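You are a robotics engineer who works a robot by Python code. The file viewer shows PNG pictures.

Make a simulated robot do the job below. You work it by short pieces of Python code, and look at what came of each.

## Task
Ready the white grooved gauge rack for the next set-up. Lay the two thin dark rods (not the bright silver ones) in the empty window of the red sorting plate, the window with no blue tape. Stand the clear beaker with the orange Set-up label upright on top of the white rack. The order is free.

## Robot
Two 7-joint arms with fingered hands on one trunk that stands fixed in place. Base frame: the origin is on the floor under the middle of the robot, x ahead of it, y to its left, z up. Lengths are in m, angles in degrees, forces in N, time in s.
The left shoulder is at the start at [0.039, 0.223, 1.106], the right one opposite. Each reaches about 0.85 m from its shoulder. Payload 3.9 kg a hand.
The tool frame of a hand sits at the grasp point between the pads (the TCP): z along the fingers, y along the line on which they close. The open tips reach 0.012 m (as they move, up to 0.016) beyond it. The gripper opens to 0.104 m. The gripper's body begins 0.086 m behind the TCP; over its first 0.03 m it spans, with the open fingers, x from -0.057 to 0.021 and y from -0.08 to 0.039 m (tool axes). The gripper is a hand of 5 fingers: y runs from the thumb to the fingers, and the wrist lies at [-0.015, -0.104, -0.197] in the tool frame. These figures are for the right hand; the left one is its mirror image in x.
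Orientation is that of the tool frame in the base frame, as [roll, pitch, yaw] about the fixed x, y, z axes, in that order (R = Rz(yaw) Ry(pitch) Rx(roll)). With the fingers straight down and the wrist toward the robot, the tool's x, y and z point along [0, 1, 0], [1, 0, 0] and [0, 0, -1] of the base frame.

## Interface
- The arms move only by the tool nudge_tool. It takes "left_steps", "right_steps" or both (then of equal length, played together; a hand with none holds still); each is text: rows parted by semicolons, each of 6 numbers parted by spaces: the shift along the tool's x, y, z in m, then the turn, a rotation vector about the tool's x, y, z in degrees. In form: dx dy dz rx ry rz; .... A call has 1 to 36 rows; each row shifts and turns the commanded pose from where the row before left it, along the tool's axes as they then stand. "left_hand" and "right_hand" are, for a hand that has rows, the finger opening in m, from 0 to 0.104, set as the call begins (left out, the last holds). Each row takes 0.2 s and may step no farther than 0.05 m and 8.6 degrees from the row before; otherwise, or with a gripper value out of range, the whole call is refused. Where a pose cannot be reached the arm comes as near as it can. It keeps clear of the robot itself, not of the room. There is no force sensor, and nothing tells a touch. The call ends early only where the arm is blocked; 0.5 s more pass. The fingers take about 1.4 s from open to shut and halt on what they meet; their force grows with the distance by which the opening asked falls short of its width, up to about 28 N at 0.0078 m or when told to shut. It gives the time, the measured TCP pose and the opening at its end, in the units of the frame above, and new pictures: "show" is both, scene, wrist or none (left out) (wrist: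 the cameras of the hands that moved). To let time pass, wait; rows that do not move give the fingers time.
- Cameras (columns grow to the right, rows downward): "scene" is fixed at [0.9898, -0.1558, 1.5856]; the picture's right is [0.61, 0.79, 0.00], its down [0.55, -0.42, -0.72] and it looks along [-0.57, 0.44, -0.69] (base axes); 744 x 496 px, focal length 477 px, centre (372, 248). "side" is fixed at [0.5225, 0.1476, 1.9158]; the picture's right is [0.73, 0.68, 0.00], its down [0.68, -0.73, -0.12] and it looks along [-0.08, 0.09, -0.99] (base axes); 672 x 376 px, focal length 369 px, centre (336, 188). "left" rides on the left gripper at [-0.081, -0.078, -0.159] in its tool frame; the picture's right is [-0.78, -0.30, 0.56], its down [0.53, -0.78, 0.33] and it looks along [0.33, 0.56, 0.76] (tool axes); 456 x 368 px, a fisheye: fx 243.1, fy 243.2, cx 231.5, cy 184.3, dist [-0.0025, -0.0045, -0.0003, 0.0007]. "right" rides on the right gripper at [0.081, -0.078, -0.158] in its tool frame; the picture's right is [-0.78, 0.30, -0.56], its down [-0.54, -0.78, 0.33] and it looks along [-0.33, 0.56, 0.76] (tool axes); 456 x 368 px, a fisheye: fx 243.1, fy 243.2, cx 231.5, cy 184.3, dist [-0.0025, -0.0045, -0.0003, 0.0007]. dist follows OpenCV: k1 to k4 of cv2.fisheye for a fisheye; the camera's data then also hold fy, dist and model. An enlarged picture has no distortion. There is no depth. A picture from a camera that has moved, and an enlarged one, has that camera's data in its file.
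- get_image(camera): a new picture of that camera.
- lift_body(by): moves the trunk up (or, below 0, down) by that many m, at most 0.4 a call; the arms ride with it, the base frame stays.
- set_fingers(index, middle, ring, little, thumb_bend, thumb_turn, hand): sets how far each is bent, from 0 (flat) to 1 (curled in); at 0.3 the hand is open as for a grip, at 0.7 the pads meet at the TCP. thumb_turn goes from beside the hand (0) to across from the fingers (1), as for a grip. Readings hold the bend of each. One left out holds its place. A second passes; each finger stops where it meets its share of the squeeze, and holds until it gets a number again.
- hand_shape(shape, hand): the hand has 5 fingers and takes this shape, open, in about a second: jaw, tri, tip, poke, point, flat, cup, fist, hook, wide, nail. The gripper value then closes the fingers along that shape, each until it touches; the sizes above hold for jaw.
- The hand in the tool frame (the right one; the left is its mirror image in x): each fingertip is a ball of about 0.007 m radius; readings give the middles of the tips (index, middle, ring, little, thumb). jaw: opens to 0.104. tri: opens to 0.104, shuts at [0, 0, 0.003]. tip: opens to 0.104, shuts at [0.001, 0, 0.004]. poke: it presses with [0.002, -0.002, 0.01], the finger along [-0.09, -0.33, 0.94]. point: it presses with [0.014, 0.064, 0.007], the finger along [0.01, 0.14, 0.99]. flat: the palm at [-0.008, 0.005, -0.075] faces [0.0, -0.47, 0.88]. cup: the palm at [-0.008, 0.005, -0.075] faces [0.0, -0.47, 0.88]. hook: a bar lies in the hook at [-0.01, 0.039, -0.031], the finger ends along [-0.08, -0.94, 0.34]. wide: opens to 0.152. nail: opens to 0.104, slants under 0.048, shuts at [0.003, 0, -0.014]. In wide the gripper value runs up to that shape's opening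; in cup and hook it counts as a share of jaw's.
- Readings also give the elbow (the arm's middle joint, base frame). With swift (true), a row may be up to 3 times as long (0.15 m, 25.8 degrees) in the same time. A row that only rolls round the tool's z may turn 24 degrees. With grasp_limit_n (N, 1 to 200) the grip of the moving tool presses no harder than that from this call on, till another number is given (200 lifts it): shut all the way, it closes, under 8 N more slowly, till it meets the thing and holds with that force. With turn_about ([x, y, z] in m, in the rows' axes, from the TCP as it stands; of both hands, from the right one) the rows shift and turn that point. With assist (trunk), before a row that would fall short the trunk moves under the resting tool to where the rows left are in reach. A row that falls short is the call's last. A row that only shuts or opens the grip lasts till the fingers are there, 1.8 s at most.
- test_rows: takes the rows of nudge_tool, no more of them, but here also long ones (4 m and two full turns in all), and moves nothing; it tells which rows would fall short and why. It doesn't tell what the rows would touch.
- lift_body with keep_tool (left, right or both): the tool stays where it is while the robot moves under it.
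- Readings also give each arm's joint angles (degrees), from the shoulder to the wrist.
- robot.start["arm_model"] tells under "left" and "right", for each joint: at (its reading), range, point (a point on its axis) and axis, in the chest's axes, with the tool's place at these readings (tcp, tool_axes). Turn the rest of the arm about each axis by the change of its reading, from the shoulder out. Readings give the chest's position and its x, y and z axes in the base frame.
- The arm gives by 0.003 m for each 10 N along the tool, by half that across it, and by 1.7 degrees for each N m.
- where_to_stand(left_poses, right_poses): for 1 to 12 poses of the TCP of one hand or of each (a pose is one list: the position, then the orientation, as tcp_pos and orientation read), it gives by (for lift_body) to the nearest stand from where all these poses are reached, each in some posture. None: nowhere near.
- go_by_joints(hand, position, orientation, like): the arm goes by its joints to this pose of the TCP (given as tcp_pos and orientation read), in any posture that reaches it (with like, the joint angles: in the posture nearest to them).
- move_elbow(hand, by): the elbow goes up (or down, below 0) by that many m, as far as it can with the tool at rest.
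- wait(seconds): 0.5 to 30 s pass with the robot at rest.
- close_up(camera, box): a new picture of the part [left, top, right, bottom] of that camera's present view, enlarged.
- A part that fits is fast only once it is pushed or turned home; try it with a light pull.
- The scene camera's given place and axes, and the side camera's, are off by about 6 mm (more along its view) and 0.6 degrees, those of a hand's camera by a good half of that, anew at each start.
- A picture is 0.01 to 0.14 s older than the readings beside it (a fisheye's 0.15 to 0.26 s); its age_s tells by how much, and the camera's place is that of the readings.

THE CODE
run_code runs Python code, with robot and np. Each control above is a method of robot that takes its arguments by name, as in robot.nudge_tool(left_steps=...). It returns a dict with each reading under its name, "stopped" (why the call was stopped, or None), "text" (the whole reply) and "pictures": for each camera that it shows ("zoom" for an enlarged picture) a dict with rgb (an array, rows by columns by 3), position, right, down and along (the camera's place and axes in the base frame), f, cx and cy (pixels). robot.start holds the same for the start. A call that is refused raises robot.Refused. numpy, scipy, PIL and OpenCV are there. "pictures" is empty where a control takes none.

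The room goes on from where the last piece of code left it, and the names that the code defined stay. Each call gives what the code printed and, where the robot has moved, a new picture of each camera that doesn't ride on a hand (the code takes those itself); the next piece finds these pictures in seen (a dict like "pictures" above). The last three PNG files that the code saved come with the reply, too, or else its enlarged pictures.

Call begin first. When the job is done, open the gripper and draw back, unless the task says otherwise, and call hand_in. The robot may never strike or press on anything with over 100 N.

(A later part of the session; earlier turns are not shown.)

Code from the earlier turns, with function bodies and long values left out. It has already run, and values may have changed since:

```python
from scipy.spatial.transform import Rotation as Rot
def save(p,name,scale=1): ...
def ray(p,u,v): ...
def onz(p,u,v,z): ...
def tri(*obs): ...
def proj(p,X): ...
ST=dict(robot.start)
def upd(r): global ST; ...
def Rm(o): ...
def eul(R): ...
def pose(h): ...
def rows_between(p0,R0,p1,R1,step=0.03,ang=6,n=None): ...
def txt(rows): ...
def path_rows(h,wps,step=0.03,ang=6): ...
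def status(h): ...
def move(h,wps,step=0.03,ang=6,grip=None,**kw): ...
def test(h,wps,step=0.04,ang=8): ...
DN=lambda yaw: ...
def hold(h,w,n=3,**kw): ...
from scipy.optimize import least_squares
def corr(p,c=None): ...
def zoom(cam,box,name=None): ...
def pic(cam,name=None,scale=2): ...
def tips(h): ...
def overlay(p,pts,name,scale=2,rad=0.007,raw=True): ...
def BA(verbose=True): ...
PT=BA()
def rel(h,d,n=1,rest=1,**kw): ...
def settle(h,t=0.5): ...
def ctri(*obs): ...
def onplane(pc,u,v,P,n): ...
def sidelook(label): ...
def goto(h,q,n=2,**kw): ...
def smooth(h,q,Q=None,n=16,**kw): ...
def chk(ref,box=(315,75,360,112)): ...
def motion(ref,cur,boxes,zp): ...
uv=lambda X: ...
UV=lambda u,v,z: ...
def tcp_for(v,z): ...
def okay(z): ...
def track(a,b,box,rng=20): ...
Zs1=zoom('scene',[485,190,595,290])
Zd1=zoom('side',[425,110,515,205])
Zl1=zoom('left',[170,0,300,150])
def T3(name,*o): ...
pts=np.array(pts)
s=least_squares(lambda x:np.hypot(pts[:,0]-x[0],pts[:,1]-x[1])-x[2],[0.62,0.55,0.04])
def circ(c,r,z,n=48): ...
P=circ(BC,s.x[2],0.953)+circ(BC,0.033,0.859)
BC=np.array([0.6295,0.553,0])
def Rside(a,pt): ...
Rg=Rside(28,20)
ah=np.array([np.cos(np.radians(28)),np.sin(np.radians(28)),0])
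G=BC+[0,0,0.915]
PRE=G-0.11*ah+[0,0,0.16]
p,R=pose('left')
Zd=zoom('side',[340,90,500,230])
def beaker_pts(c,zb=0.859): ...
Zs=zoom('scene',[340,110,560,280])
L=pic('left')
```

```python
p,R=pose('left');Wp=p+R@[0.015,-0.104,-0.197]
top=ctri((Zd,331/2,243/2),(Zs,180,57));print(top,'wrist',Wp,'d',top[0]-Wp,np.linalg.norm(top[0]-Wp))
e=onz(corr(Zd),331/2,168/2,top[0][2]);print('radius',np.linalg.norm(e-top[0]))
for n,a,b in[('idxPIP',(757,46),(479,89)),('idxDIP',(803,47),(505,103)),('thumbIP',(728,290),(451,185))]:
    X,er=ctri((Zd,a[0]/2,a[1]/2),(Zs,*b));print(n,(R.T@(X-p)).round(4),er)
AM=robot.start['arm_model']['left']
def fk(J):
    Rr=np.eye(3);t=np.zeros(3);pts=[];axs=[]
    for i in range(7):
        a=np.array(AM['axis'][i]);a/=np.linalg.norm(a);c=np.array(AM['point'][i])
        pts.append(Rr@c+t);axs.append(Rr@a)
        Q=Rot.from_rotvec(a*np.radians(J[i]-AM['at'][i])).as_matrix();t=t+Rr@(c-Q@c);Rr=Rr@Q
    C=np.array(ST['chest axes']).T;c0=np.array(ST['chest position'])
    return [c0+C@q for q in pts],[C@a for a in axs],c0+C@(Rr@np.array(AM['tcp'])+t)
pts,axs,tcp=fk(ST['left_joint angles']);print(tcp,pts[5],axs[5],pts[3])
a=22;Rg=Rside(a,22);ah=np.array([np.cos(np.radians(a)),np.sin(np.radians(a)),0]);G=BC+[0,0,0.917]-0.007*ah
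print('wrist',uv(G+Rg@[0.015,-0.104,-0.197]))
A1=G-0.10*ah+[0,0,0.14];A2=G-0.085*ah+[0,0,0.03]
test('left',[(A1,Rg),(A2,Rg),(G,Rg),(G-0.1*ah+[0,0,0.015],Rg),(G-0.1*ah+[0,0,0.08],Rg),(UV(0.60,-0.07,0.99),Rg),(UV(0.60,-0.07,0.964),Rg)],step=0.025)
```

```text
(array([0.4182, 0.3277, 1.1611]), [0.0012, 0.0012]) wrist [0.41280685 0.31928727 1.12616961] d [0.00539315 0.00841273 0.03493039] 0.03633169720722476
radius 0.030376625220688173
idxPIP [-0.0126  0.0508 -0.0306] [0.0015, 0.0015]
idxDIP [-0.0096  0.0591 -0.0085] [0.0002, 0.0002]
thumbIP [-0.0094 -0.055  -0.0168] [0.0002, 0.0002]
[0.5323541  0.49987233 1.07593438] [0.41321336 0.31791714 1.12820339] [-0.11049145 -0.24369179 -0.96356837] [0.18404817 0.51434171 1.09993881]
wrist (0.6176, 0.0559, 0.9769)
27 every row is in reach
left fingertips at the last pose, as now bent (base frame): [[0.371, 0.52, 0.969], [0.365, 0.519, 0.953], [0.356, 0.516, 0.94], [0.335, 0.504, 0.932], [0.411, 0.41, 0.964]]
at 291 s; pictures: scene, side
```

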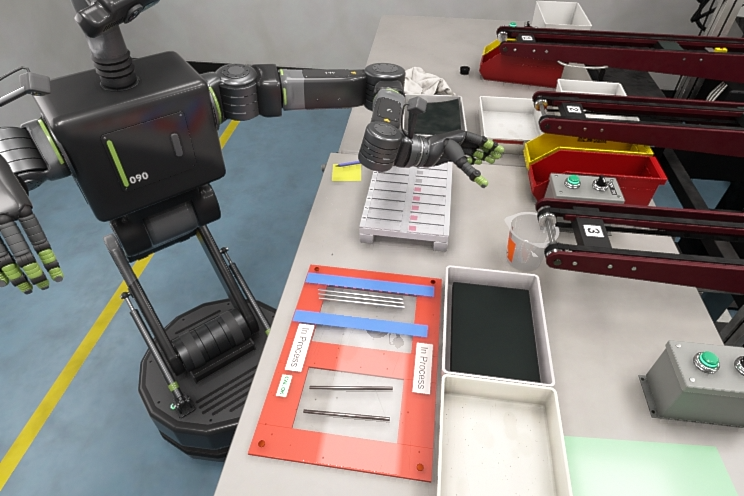

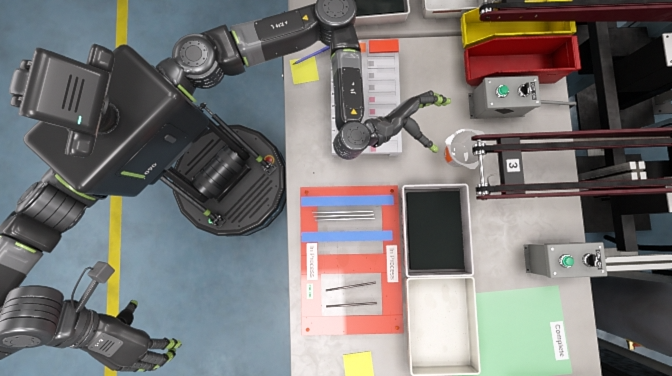

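```python
def low():
    pts,axs,tcp=fk(ST['left_joint angles']);c=abs(axs[5][2]);print('  wrist',uv(pts[5]),'housing low',round(pts[5][2]-0.036*c-0.035*np.sqrt(1-c*c),3),'elbow',uv(pts[3]))
move('left',[(A1,Rg),(G-0.092*ah+[0,0,0.075],Rg)],step=0.012,ang=3);low()
move('left',[(A2,Rg)],step=0.01);settle('left');low()
def look(bz=0.859,c=None):
    c=BC if c is None else c
    Zd=zoom('side',[370,95,500,205]);overlay(Zd,beaker_pts(c,bz),'a.png',scale=2,rad=0,raw=False)
    Zs=zoom('scene',[390,150,570,290]);save(Zs,'b.png',1.5)
    L=zoom('left',[150,110,350,340]);overlay(L,beaker_pts(c,bz),'c.png',scale=2,rad=0,raw=False)
    return Zd,Zs,L
Zd,Zs,L=look()
```

```text
left [0.5398, 0.5176, 0.9937] [179.6, 67.9, -158.2] w 0.0948 J [78.5, 71.1, -79.2, 111.1, 11.0, -99.5, 172.5] elb [0.157, 0.5257, 1.0722] stop None t 295.8
  wrist (0.5337, 0.0262, 1.0549) housing low 1.01 elbow (0.4774, -0.271, 1.0743)
left [0.5422, 0.5189, 0.9467] [-179.0, 68.1, -157.0] w 0.0948 J [58.9, 67.7, -63.3, 108.2, 3.2, -97.4, 172.4] elb [0.1541, 0.5196, 1.0333] stop None t 297.2
[0.5421, 0.5188, 0.9463] [-179.0, 68.0, -157.0] 0.0948 [-0.0057, 0.0572, 0.0024] [0.0001, -0.0591, 0.0019] [0.32, 0.3, 0.3, 0.3, 0.35, 0.97]
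  wrist (0.5348, 0.0272, 1.008) housing low 0.963 elbow (0.4687, -0.2677, 1.0314)
at 299 s; pictures: scene, side, a.png, b.png, c.png
```

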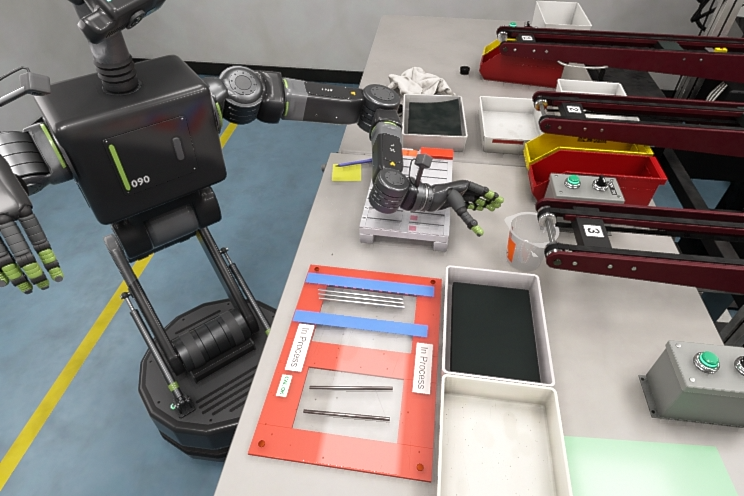

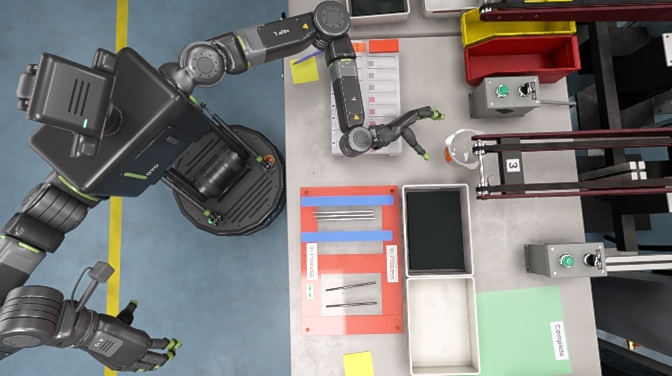

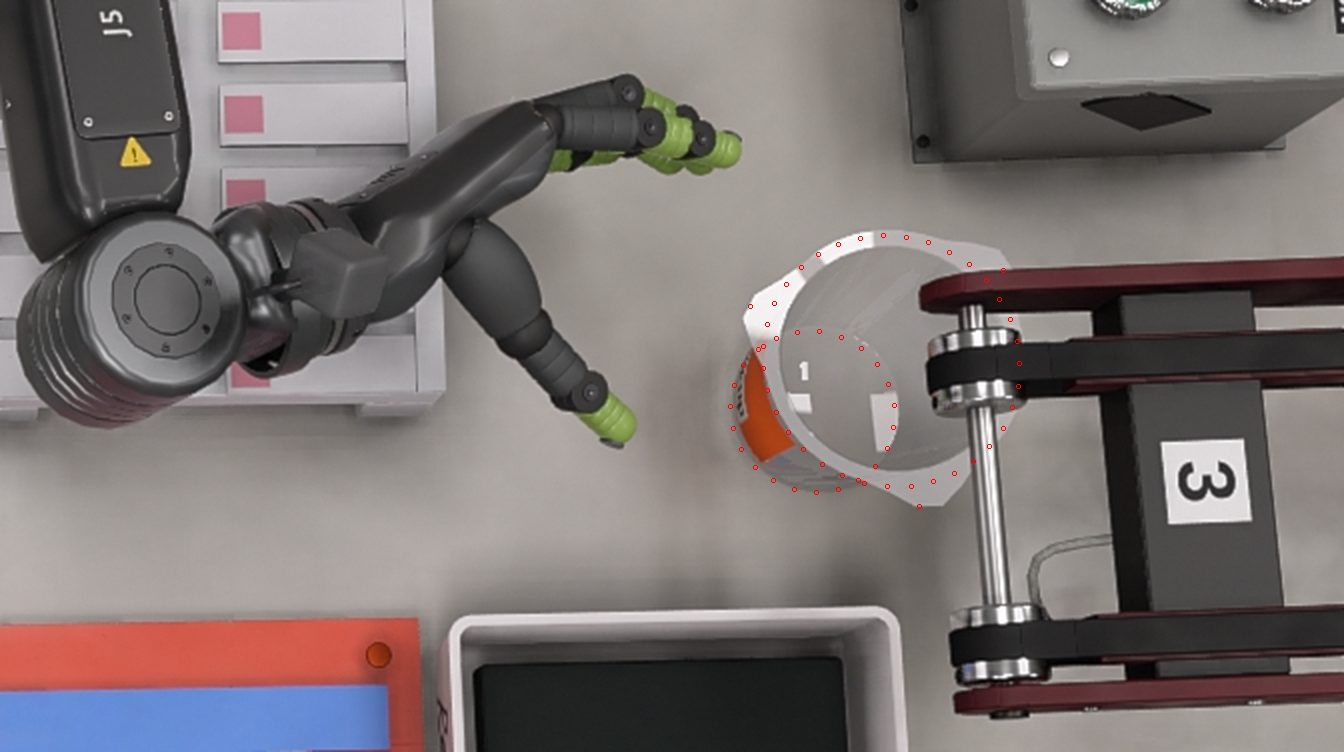

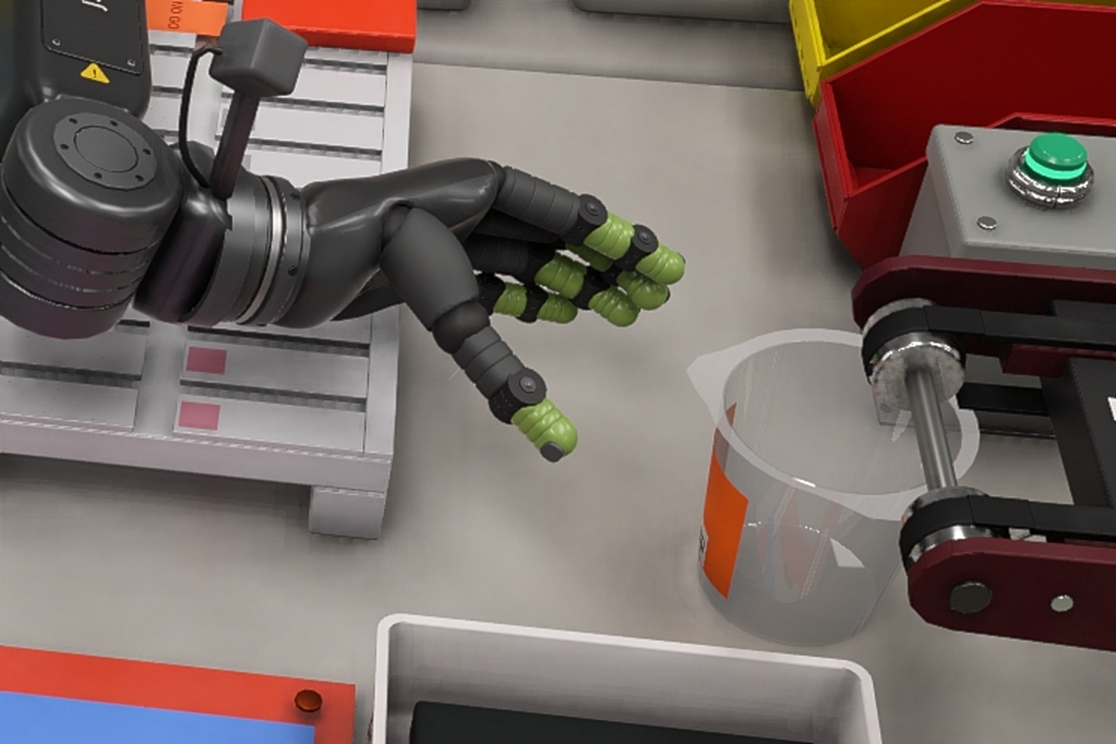

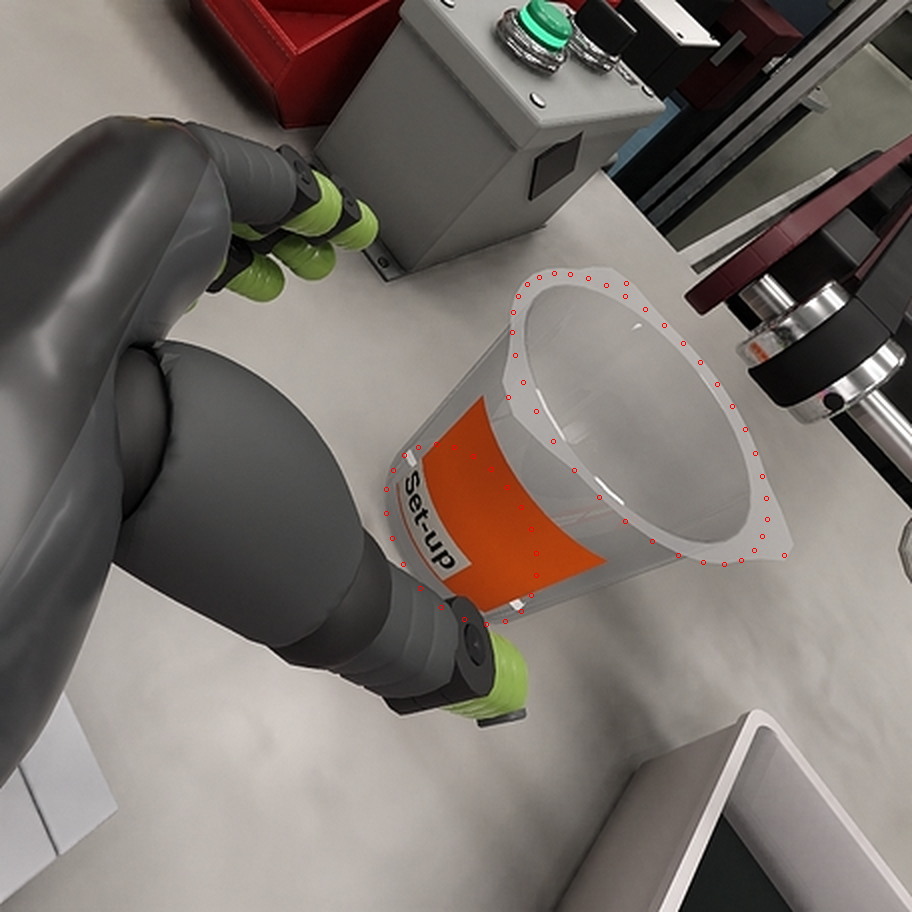

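```python
def fkR(J):
    Rr=np.eye(3)
    for i in range(7):
        a=np.array(AM['axis'][i]);a/=np.linalg.norm(a);Rr=Rr@Rot.from_rotvec(a*np.radians(J[i]-AM['at'][i])).as_matrix()
    return np.array(ST['chest axes']).T@Rr@np.array(AM['tool_axes']).T
def ik(P,Q,J0,j7=171.5):
    def f(J):
        pts,axs,t=fk(J);return np.r_[(t-P)*1000,np.degrees(Rot.from_matrix(Q.T@fkR(J)).as_rotvec())*5,(J[6]-j7)]
    s=least_squares(f,np.array(J0,float));pts,axs,t=fk(s.x);return s.x.round(1),round(s.cost,2),uv(pts[3]),uv(pts[5])
J=ST['left_joint angles']
for nm,P in[('A2',A2),('G',G),('back',G-0.1*ah+[0,0,0.015]),('up',G-0.1*ah+[0,0,0.075]),('place',UV(0.60,-0.06,0.966)),('place2',UV(0.575,-0.10,0.966))]:
    print(nm,ik(P,Rg,J))
for a_,p_ in[(22,26),(30,22),(10,22),(0,22)]:
    print(a_,p_,'G',ik(G,Rside(a_,p_),J),'\n   place',ik(UV(0.60,-0.06,0.966),Rside(a_,p_),J))
```

```text
A2 (array([ 57. ,  67.6, -61.1, 107.6,   2.6, -96.6, 171.5]), np.float64(0.0), (0.4673, -0.2687, 1.0277), (0.5381, 0.0253, 1.007))
G (array([ 65.2,  58. , -69. ,  84.2,   1.8, -83.4, 171.5]), np.float64(0.0), (0.4848, -0.2132, 1.0182), (0.6173, 0.0563, 0.977))
back (array([ 48.6,  67.1, -54.3, 110.1,  -0.6, -97.7, 171.5]), np.float64(0.0), (0.459, -0.2755, 1.0119), (0.5241, 0.0199, 0.992))
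up (array([  71.4,   71.9,  -71.9,  113.1,    9.4, -100.2,  171.5]), np.float64(0.0), (0.4705, -0.2782, 1.0645), (0.5241, 0.0199, 1.052))
place (array([  18.9,   73.7,  -28.4,  141.9,   -3.3, -118. ,  171.5]), np.float64(0.0), (0.4228, -0.332, 1.0137), (0.3864, -0.0313, 1.026))
place2 (array([ -17.3,   74.1,    4.5,  148.9,   -6. , -115.2,  171.5]), np.float64(0.0), (0.3843, -0.3735, 1.0191), (0.3614, -0.0713, 1.026))
22 26 G (array([ 74.3,  59.1, -80. ,  83.8,   9.9, -83.5, 171.5]), np.float64(0.0), (0.4918, -0.2106, 1.0438), (0.6216, 0.058, 0.99)) 
   place (array([  25.2,   75.7,  -32.1,  141.8,    4. , -118.7,  171.5]), np.float64(0.0), (0.4294, -0.3301, 1.028), (0.3908, -0.0296, 1.039))
30 22 G (array([ 65.4,  52.4, -66.5,  79. ,   0.3, -91.1, 171.5]), np.float64(0.0), (0.4876, -0.1836, 1.0071), (0.6233, 0.0858, 0.977)) 
   place (array([  32.9,   68.4,  -40.4,  138.2,   -4.2, -128.4,  171.5]), np.float64(0.0), (0.4394, -0.3, 0.9972), (0.3925, -0.0019, 1.026))
10 22 G (array([ 65.7,  65.6, -72.9,  88.9,   2.9, -69.5, 171.5]), np.float64(0.0), (0.4772, -0.2514, 1.037), (0.616, 0.0113, 0.977)) 
   place (array([-27.1,  78.1,  14.6, 145.1,  -3. , -98.6, 171.5]), np.float64(0.0), (0.3876, -0.3788, 1.0453), (0.3851, -0.0763, 1.026))
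0 22 G (array([ 67. ,  71. , -76.6,  90.1,   2.7, -56. , 171.5]), np.float64(0.0), (0.4692, -0.2765, 1.0522), (0.6221, -0.0258, 0.977)) 
   place (array([ 113.6,  105.5, -128.3,  145.2,   -3.6,  -79.9,  171.5]), np.float64(0.0), (0.352, -0.4101, 1.0742), (0.3912, -0.1134, 1.026))
at 299 s; pictures: none, as the robot has not moved
```

```python
for u_,v_ in[(0.615,-0.04),(0.62,-0.06),(0.605,-0.045)]:
  for a_ in(16,12,8):
    ah_=np.array([np.cos(np.radians(a_)),np.sin(np.radians(a_)),0])
    print(u_,v_,a_,ik(UV(u_,v_,0.966)-0.007*ah_,Rside(a_,22),J))
smooth('left',G-0.04*ah+[0,0,0.010],Rg,n=8);settle('left');low()
Zd,Zs,L=look()
```

```text
0.615 -0.04 16 (array([  17.1,   76.1,  -26.9,  141.2,   -2.1, -110.1,  171.5]), np.float64(0.0), (0.4216, -0.3388, 1.0262), (0.3934, -0.037, 1.026))
0.615 -0.04 12 (array([   2.5,   78.4,  -13.3,  142.2,   -1.9, -103.6,  171.5]), np.float64(0.0), (0.4105, -0.3549, 1.0369), (0.3937, -0.0525, 1.026))
0.615 -0.04 8 (array([-17.2,  79.7,   5.5, 142.9,  -1.9, -96.6, 171.5]), np.float64(0.0), (0.3982, -0.3702, 1.0481), (0.3951, -0.0679, 1.026))
0.62 -0.06 16 (array([  -3.8,   77.6,   -6.3,  141.7,   -1.9, -105.6,  171.5]), np.float64(0.0), (0.4044, -0.36, 1.0334), (0.3984, -0.057, 1.026))
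0.62 -0.06 12 (array([-22.3,  78.4,  11.2, 142.5,  -1.8, -98.9, 171.5]), np.float64(0.0), (0.3918, -0.375, 1.0445), (0.3987, -0.0725, 1.026))
0.62 -0.06 8 (array([ 138.5,  102. , -150.5,  142.9,   -1.9,  -91.7,  171.5]), np.float64(0.0), (0.3784, -0.3887, 1.0559), (0.4001, -0.0879, 1.026))
0.605 -0.045 16 (array([  12.5,   76.1,  -23.2,  143.2,   -3. , -111.2,  171.5]), np.float64(0.0), (0.4173, -0.3432, 1.0247), (0.3834, -0.042, 1.026))
0.605 -0.045 12 (array([  -3.2,   78.1,   -8.5,  144.3,   -2.8, -104.5,  171.5]), np.float64(0.0), (0.4054, -0.3597, 1.0356), (0.3837, -0.0575, 1.026))
0.605 -0.045 8 (array([-23.4,  79. ,  10.8, 144.9,  -2.8, -97.4, 171.5]), np.float64(0.0), (0.3923, -0.3752, 1.0471), (0.3851, -0.0729, 1.026))
left [0.5859, 0.5357, 0.9268] [179.2, 68.2, -158.6] w 0.0948 J [50.0, 58.7, -49.0, 95.9, -4.7, -90.5, 164.2] elb [0.1792, 0.4935, 0.9834] stop None t 302.8
[0.5858, 0.5355, 0.9271] [179.2, 68.2, -158.6] 0.0948 [-0.0057, 0.0572, 0.0024] [0.0001, -0.0591, 0.0019] [0.32, 0.3, 0.3, 0.3, 0.35, 0.97]
  wrist (0.5777, 0.045, 0.988) housing low 0.943 elbow (0.4668, -0.2371, 0.9855)
at 305 s; pictures: scene, side, a.png, b.png, c.png
```

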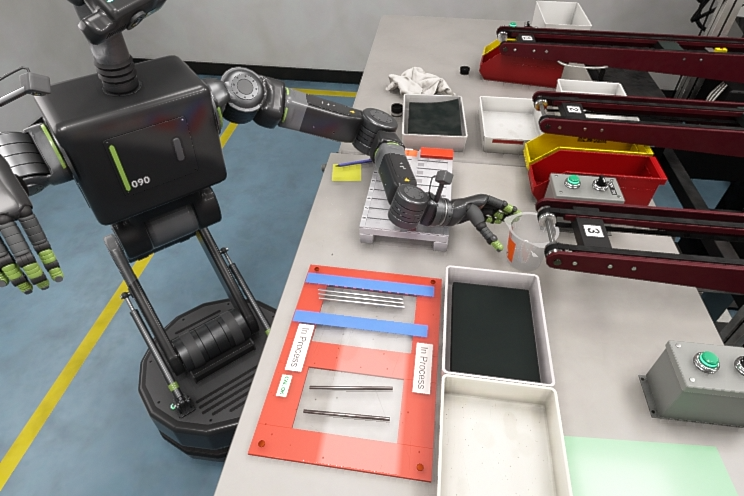

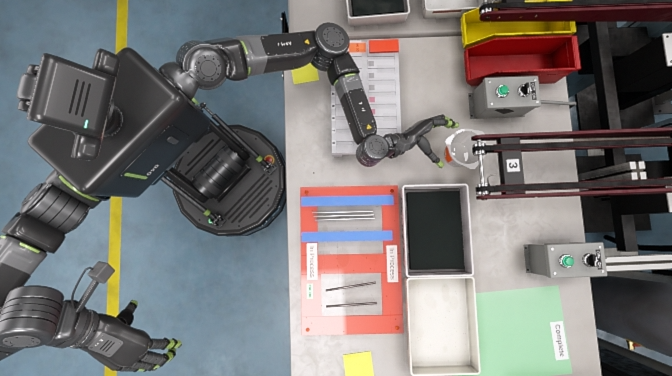

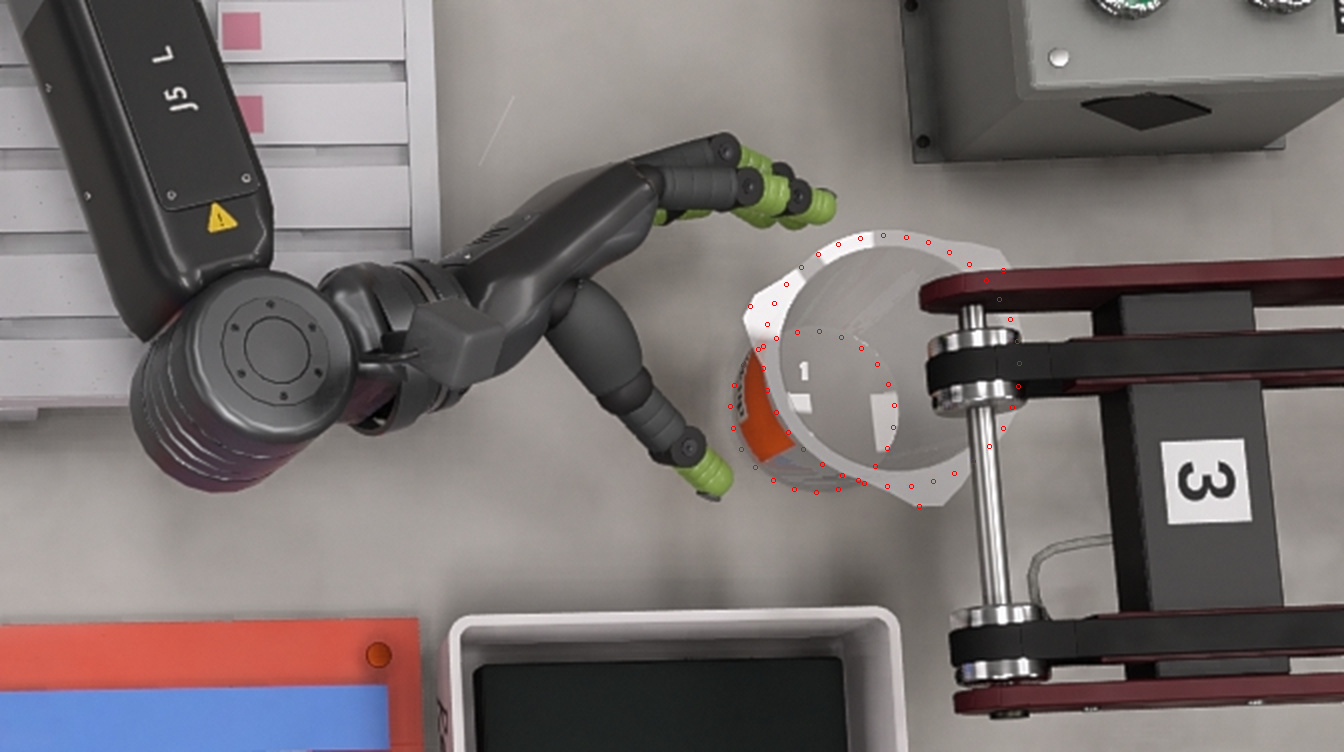

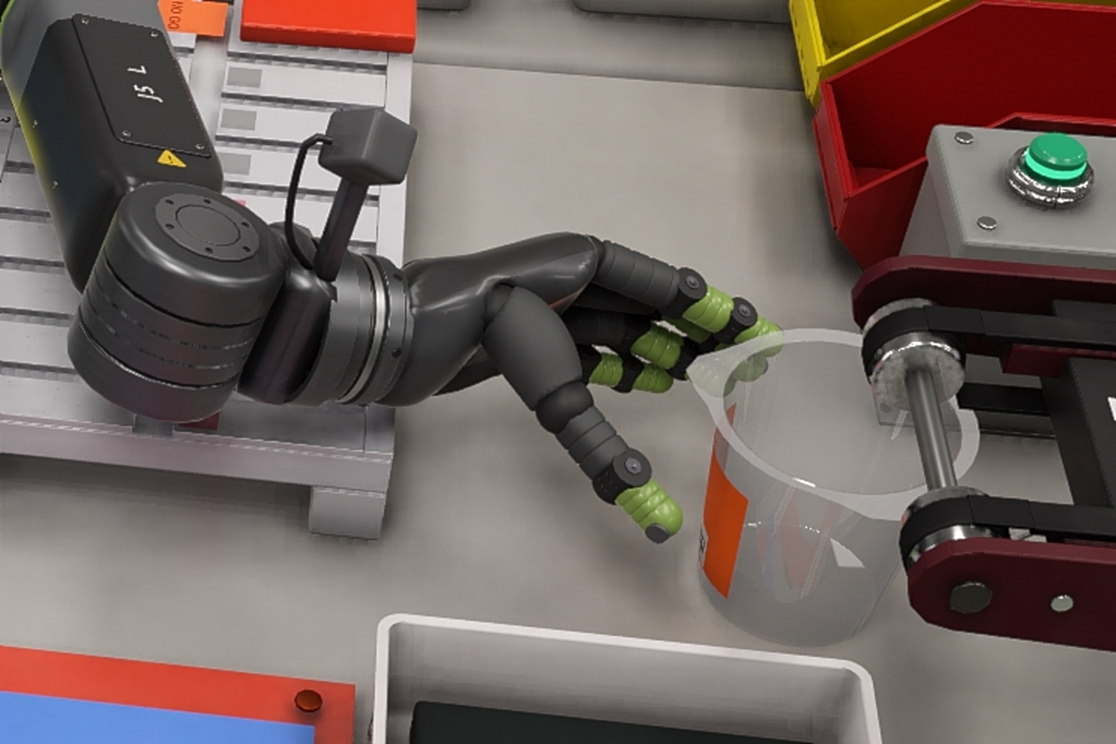

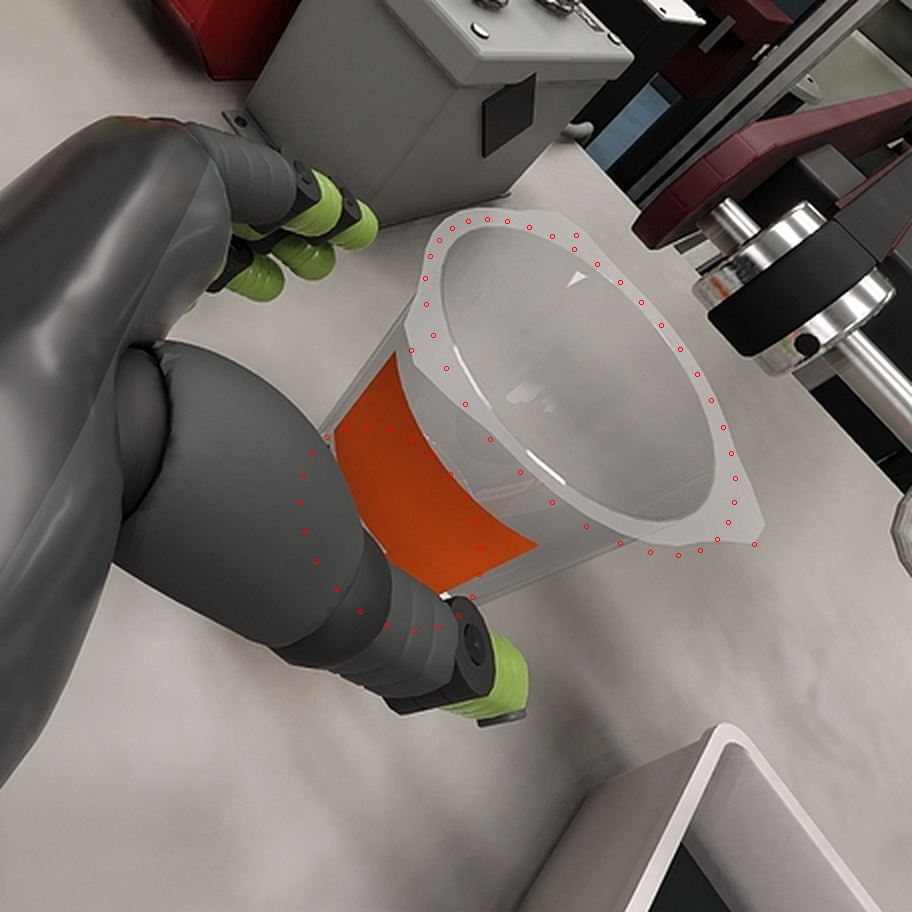

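```python
BC=BC+0.0015*Rg[:,1];G=BC+[0,0,0.917]-0.007*ah
r=upd(robot.move_elbow(hand='left',by=0.02));status('left');low()
smooth('left',G-0.018*ah+[0,0,0.002],Rg,n=5);settle('left');low()
Zd,Zs,L=look()
```

```text
left [0.5858, 0.5353, 0.9269] [179.2, 68.2, -158.6] w 0.0948 J [54.3, 60.4, -55.6, 96.0, -2.2, -90.7, 167.3] elb [0.1768, 0.4975, 0.9988] stop None t 307.6
  wrist (0.5775, 0.0449, 0.9878) housing low 0.943 elbow (0.4716, -0.2388, 0.9996)
left [0.6081, 0.5449, 0.9192] [-179.9, 68.1, -158.2] w 0.0948 J [49.4, 55.2, -46.1, 89.5, -6.8, -85.7, 162.1] elb [0.1874, 0.4821, 0.9734] stop None t 309.0
[0.6079, 0.5452, 0.9193] [-179.7, 68.0, -158.1] 0.0948 [-0.0057, 0.0572, 0.0024] [0.0001, -0.0591, 0.0019] [0.32, 0.3, 0.3, 0.3, 0.35, 0.97]
  wrist (0.6001, 0.0503, 0.9806) housing low 0.936 elbow (0.4666, -0.2217, 0.974)
at 311 s; pictures: scene, side, a.png, b.png, c.png
```

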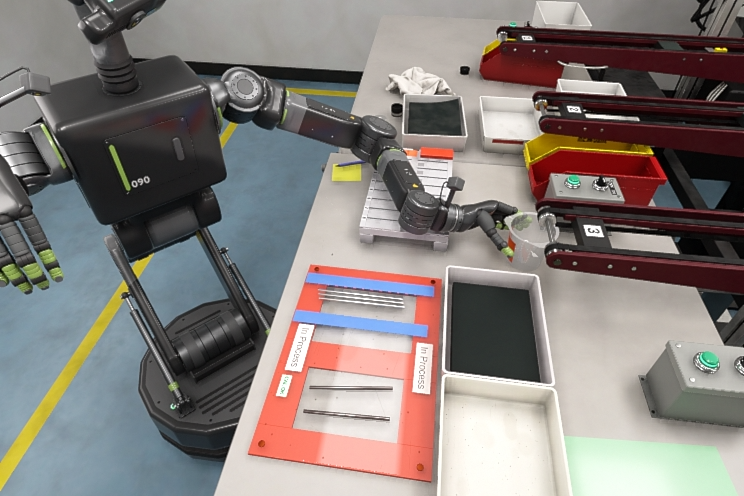

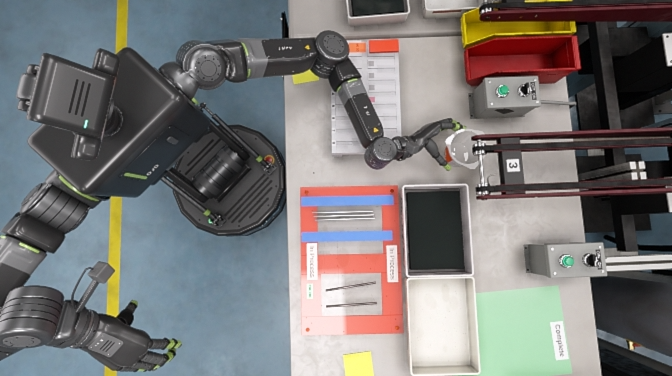

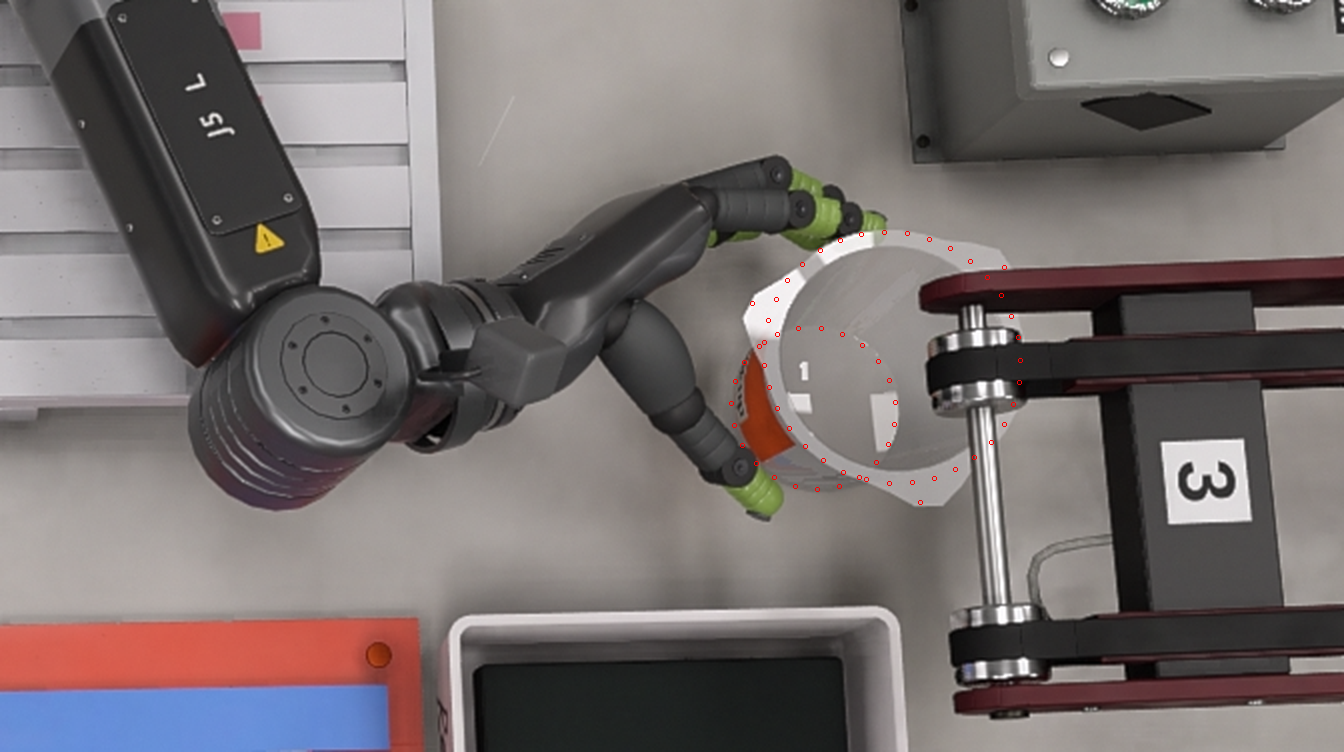

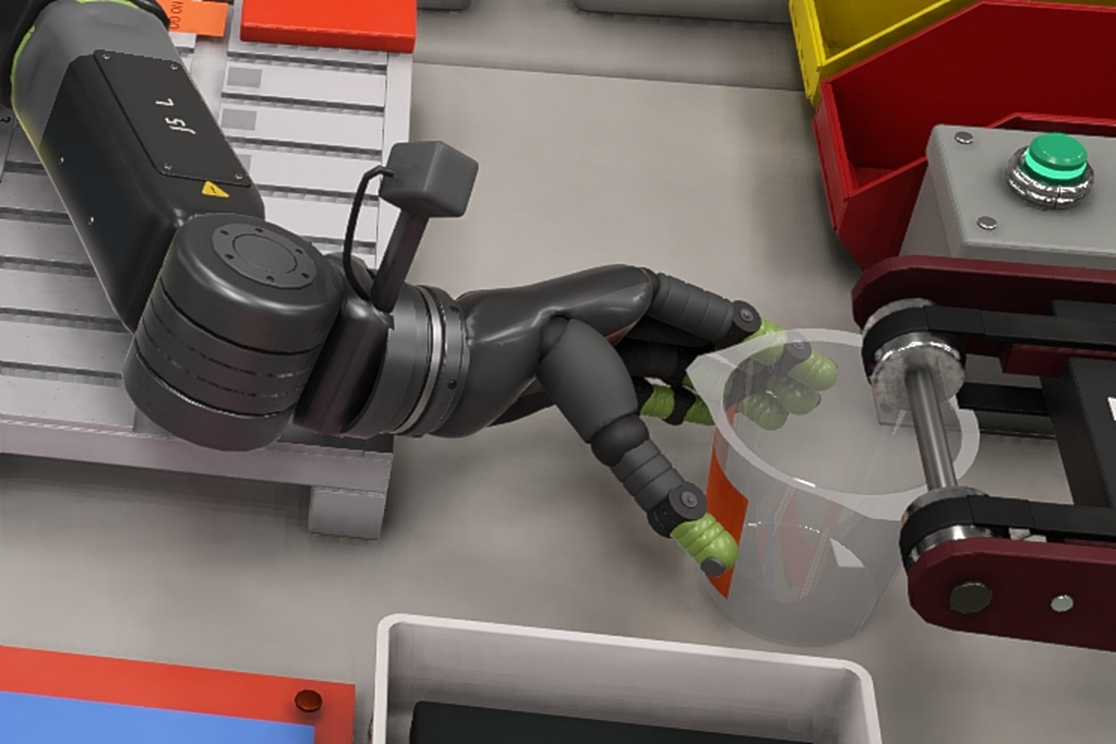

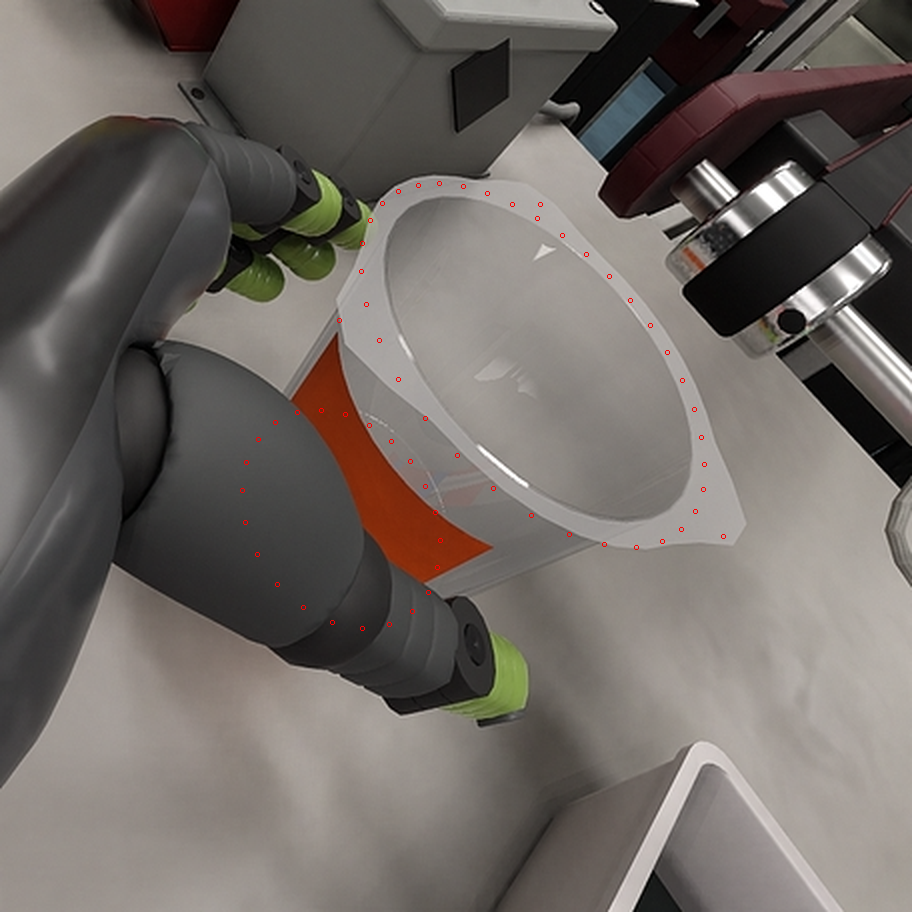

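```python
r=upd(robot.move_elbow(hand='left',by=0.03));status('left');low()
smooth('left',G+0.003*ah,Rg,n=5);settle('left');low()
Zd,Zs,L=look()
```

```text
left [0.608, 0.5448, 0.9197] [-179.9, 68.2, -158.1] w 0.0948 J [58.1, 58.7, -59.7, 89.6, -1.3, -86.3, 168.5] elb [0.1917, 0.4929, 1.0011] stop None t 313.9
  wrist (0.5999, 0.0506, 0.9807) housing low 0.936 elbow (0.4772, -0.2257, 1.0032)
left [0.624, 0.5523, 0.9174] [-180.0, 67.8, -158.4] w 0.0948 J [54.5, 54.5, -51.3, 84.5, -5.0, -83.3, 163.3] elb [0.1987, 0.4805, 0.9816] stop None t 315.3
[0.6239, 0.5522, 0.9173] [-180.0, 67.8, -158.4] 0.0948 [-0.0057, 0.0572, 0.0024] [0.0001, -0.0591, 0.0019] [0.32, 0.3, 0.3, 0.3, 0.35, 0.97]
  wrist (0.6175, 0.057, 0.9782) housing low 0.933 elbow (0.4743, -0.2101, 0.9824)
at 317 s; pictures: scene, side, a.png, b.png, c.png
```

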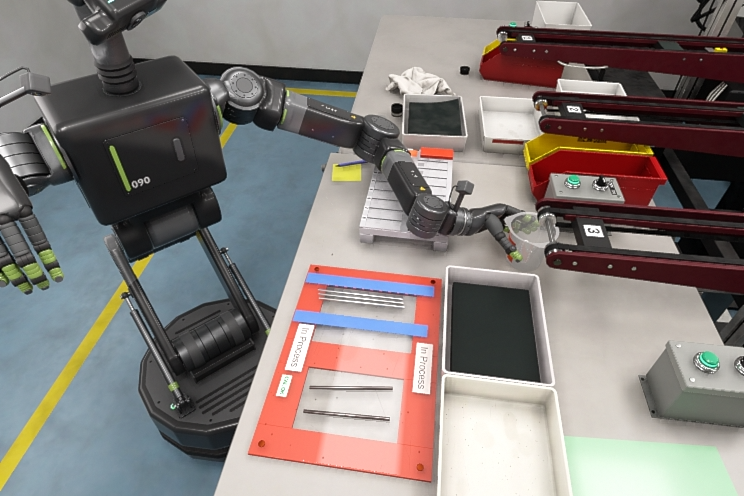

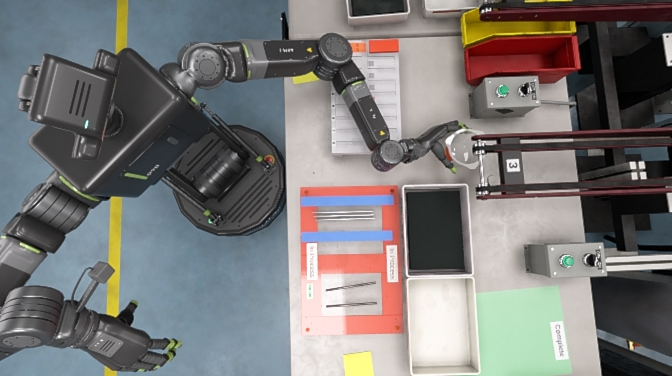

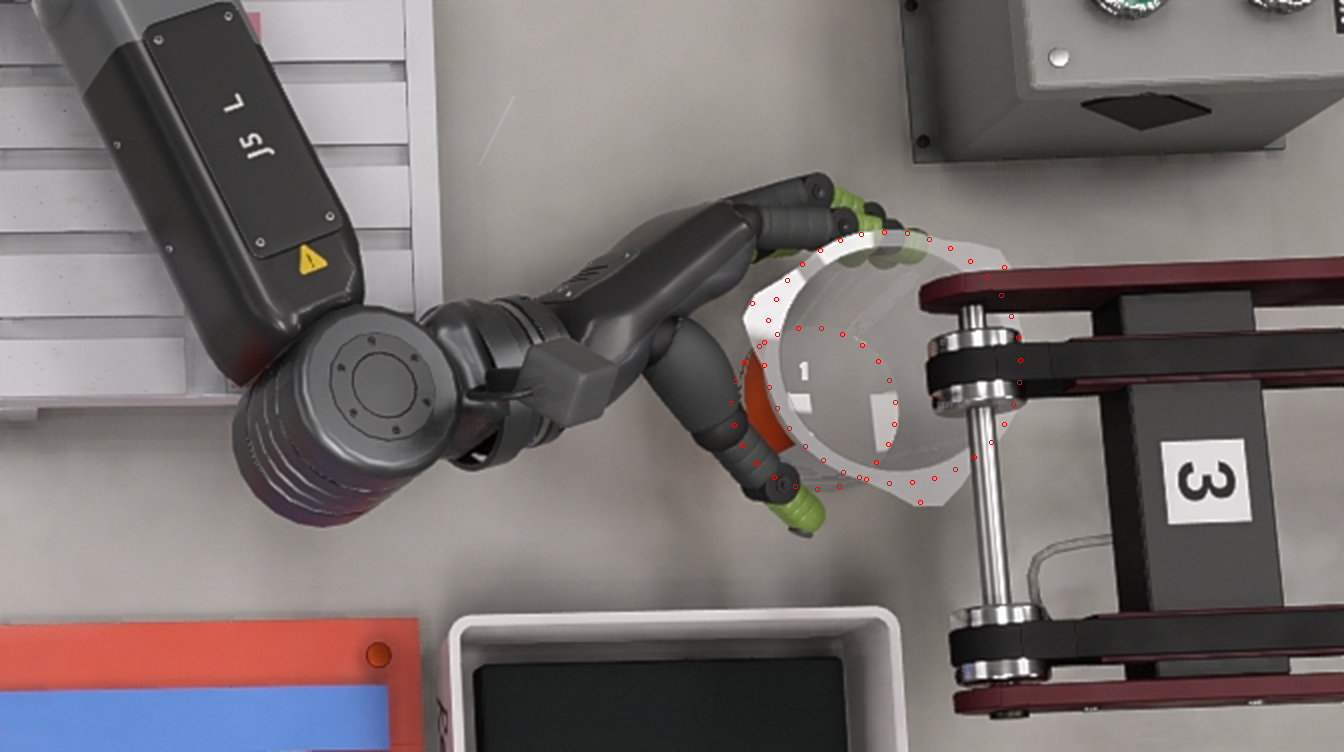

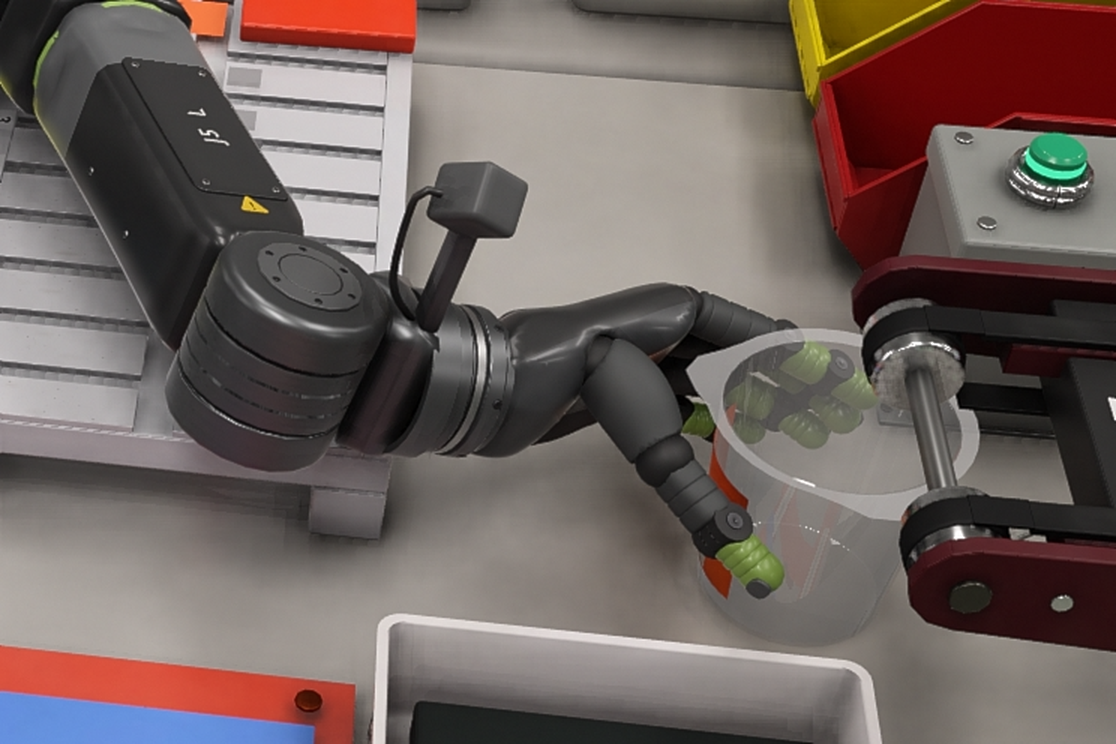

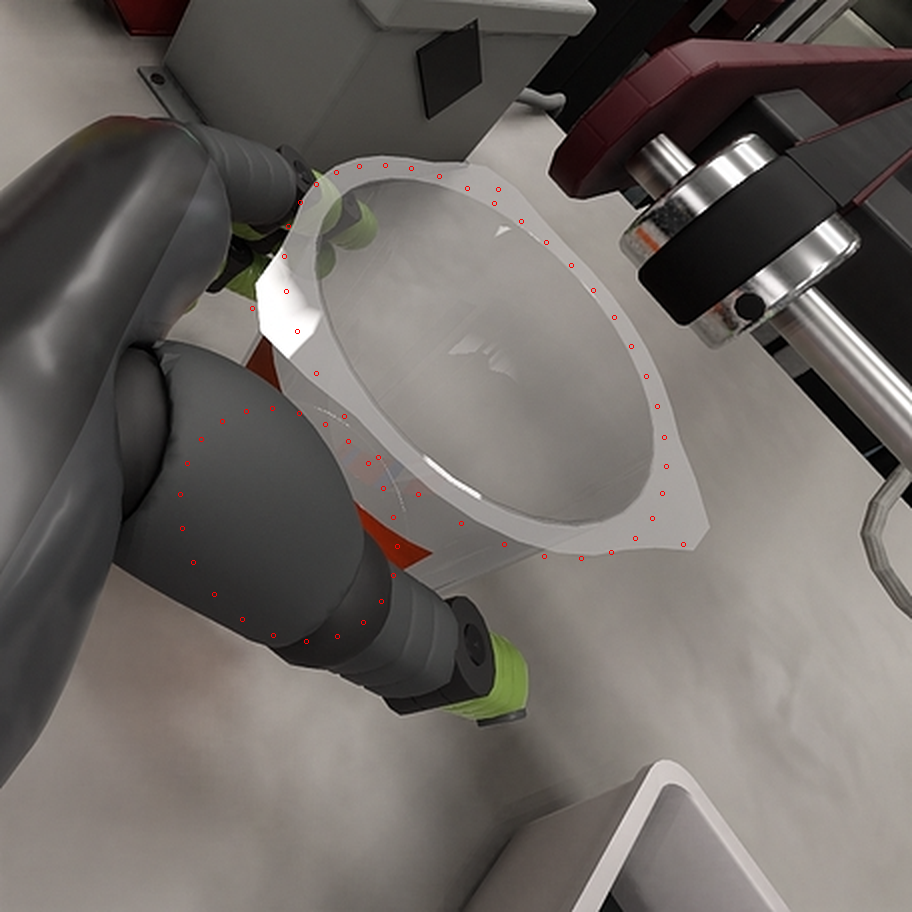

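```python
Lpre=L
hold('left',0.0,3,grasp_limit_n=6);settle('left',1.5);low();print(ST['left_fingertips'])
Zd,Zs,L=look()
```

```text
left [0.6239, 0.5521, 0.9173] [-180.0, 67.8, -158.4] w 0.0767 J [54.5, 54.5, -51.4, 84.5, -5.0, -83.3, 163.4] elb [0.1987, 0.4805, 0.9816] stop None t 320.8
[[-0.0062, 0.0474, 0.0036], [0.0115, 0.0468, 0.0031], [0.0272, 0.0424, -0.0001], [0.0422, 0.0418, -0.013], [0.0002, -0.0466, 0.0025]] [0.4, 0.4, 0.43, 0.45, 0.41, 0.99]
[0.6239, 0.5522, 0.9173] [-180.0, 67.8, -158.4] 0.0756 [-0.006, 0.0464, 0.0041] [0.0004, -0.0441, 0.0031] [0.4, 0.41, 0.43, 0.44, 0.41, 0.99]
  wrist (0.6175, 0.057, 0.9782) housing low 0.933 elbow (0.4743, -0.2101, 0.9824)
[[-0.006, 0.0464, 0.0041], [0.0111, 0.0442, 0.0038], [0.0269, 0.0436, -0.0005], [0.0417, 0.0416, -0.0116], [0.0004, -0.0441, 0.0031]]
at 322 s; pictures: scene, side, a.png, b.png, c.png
```

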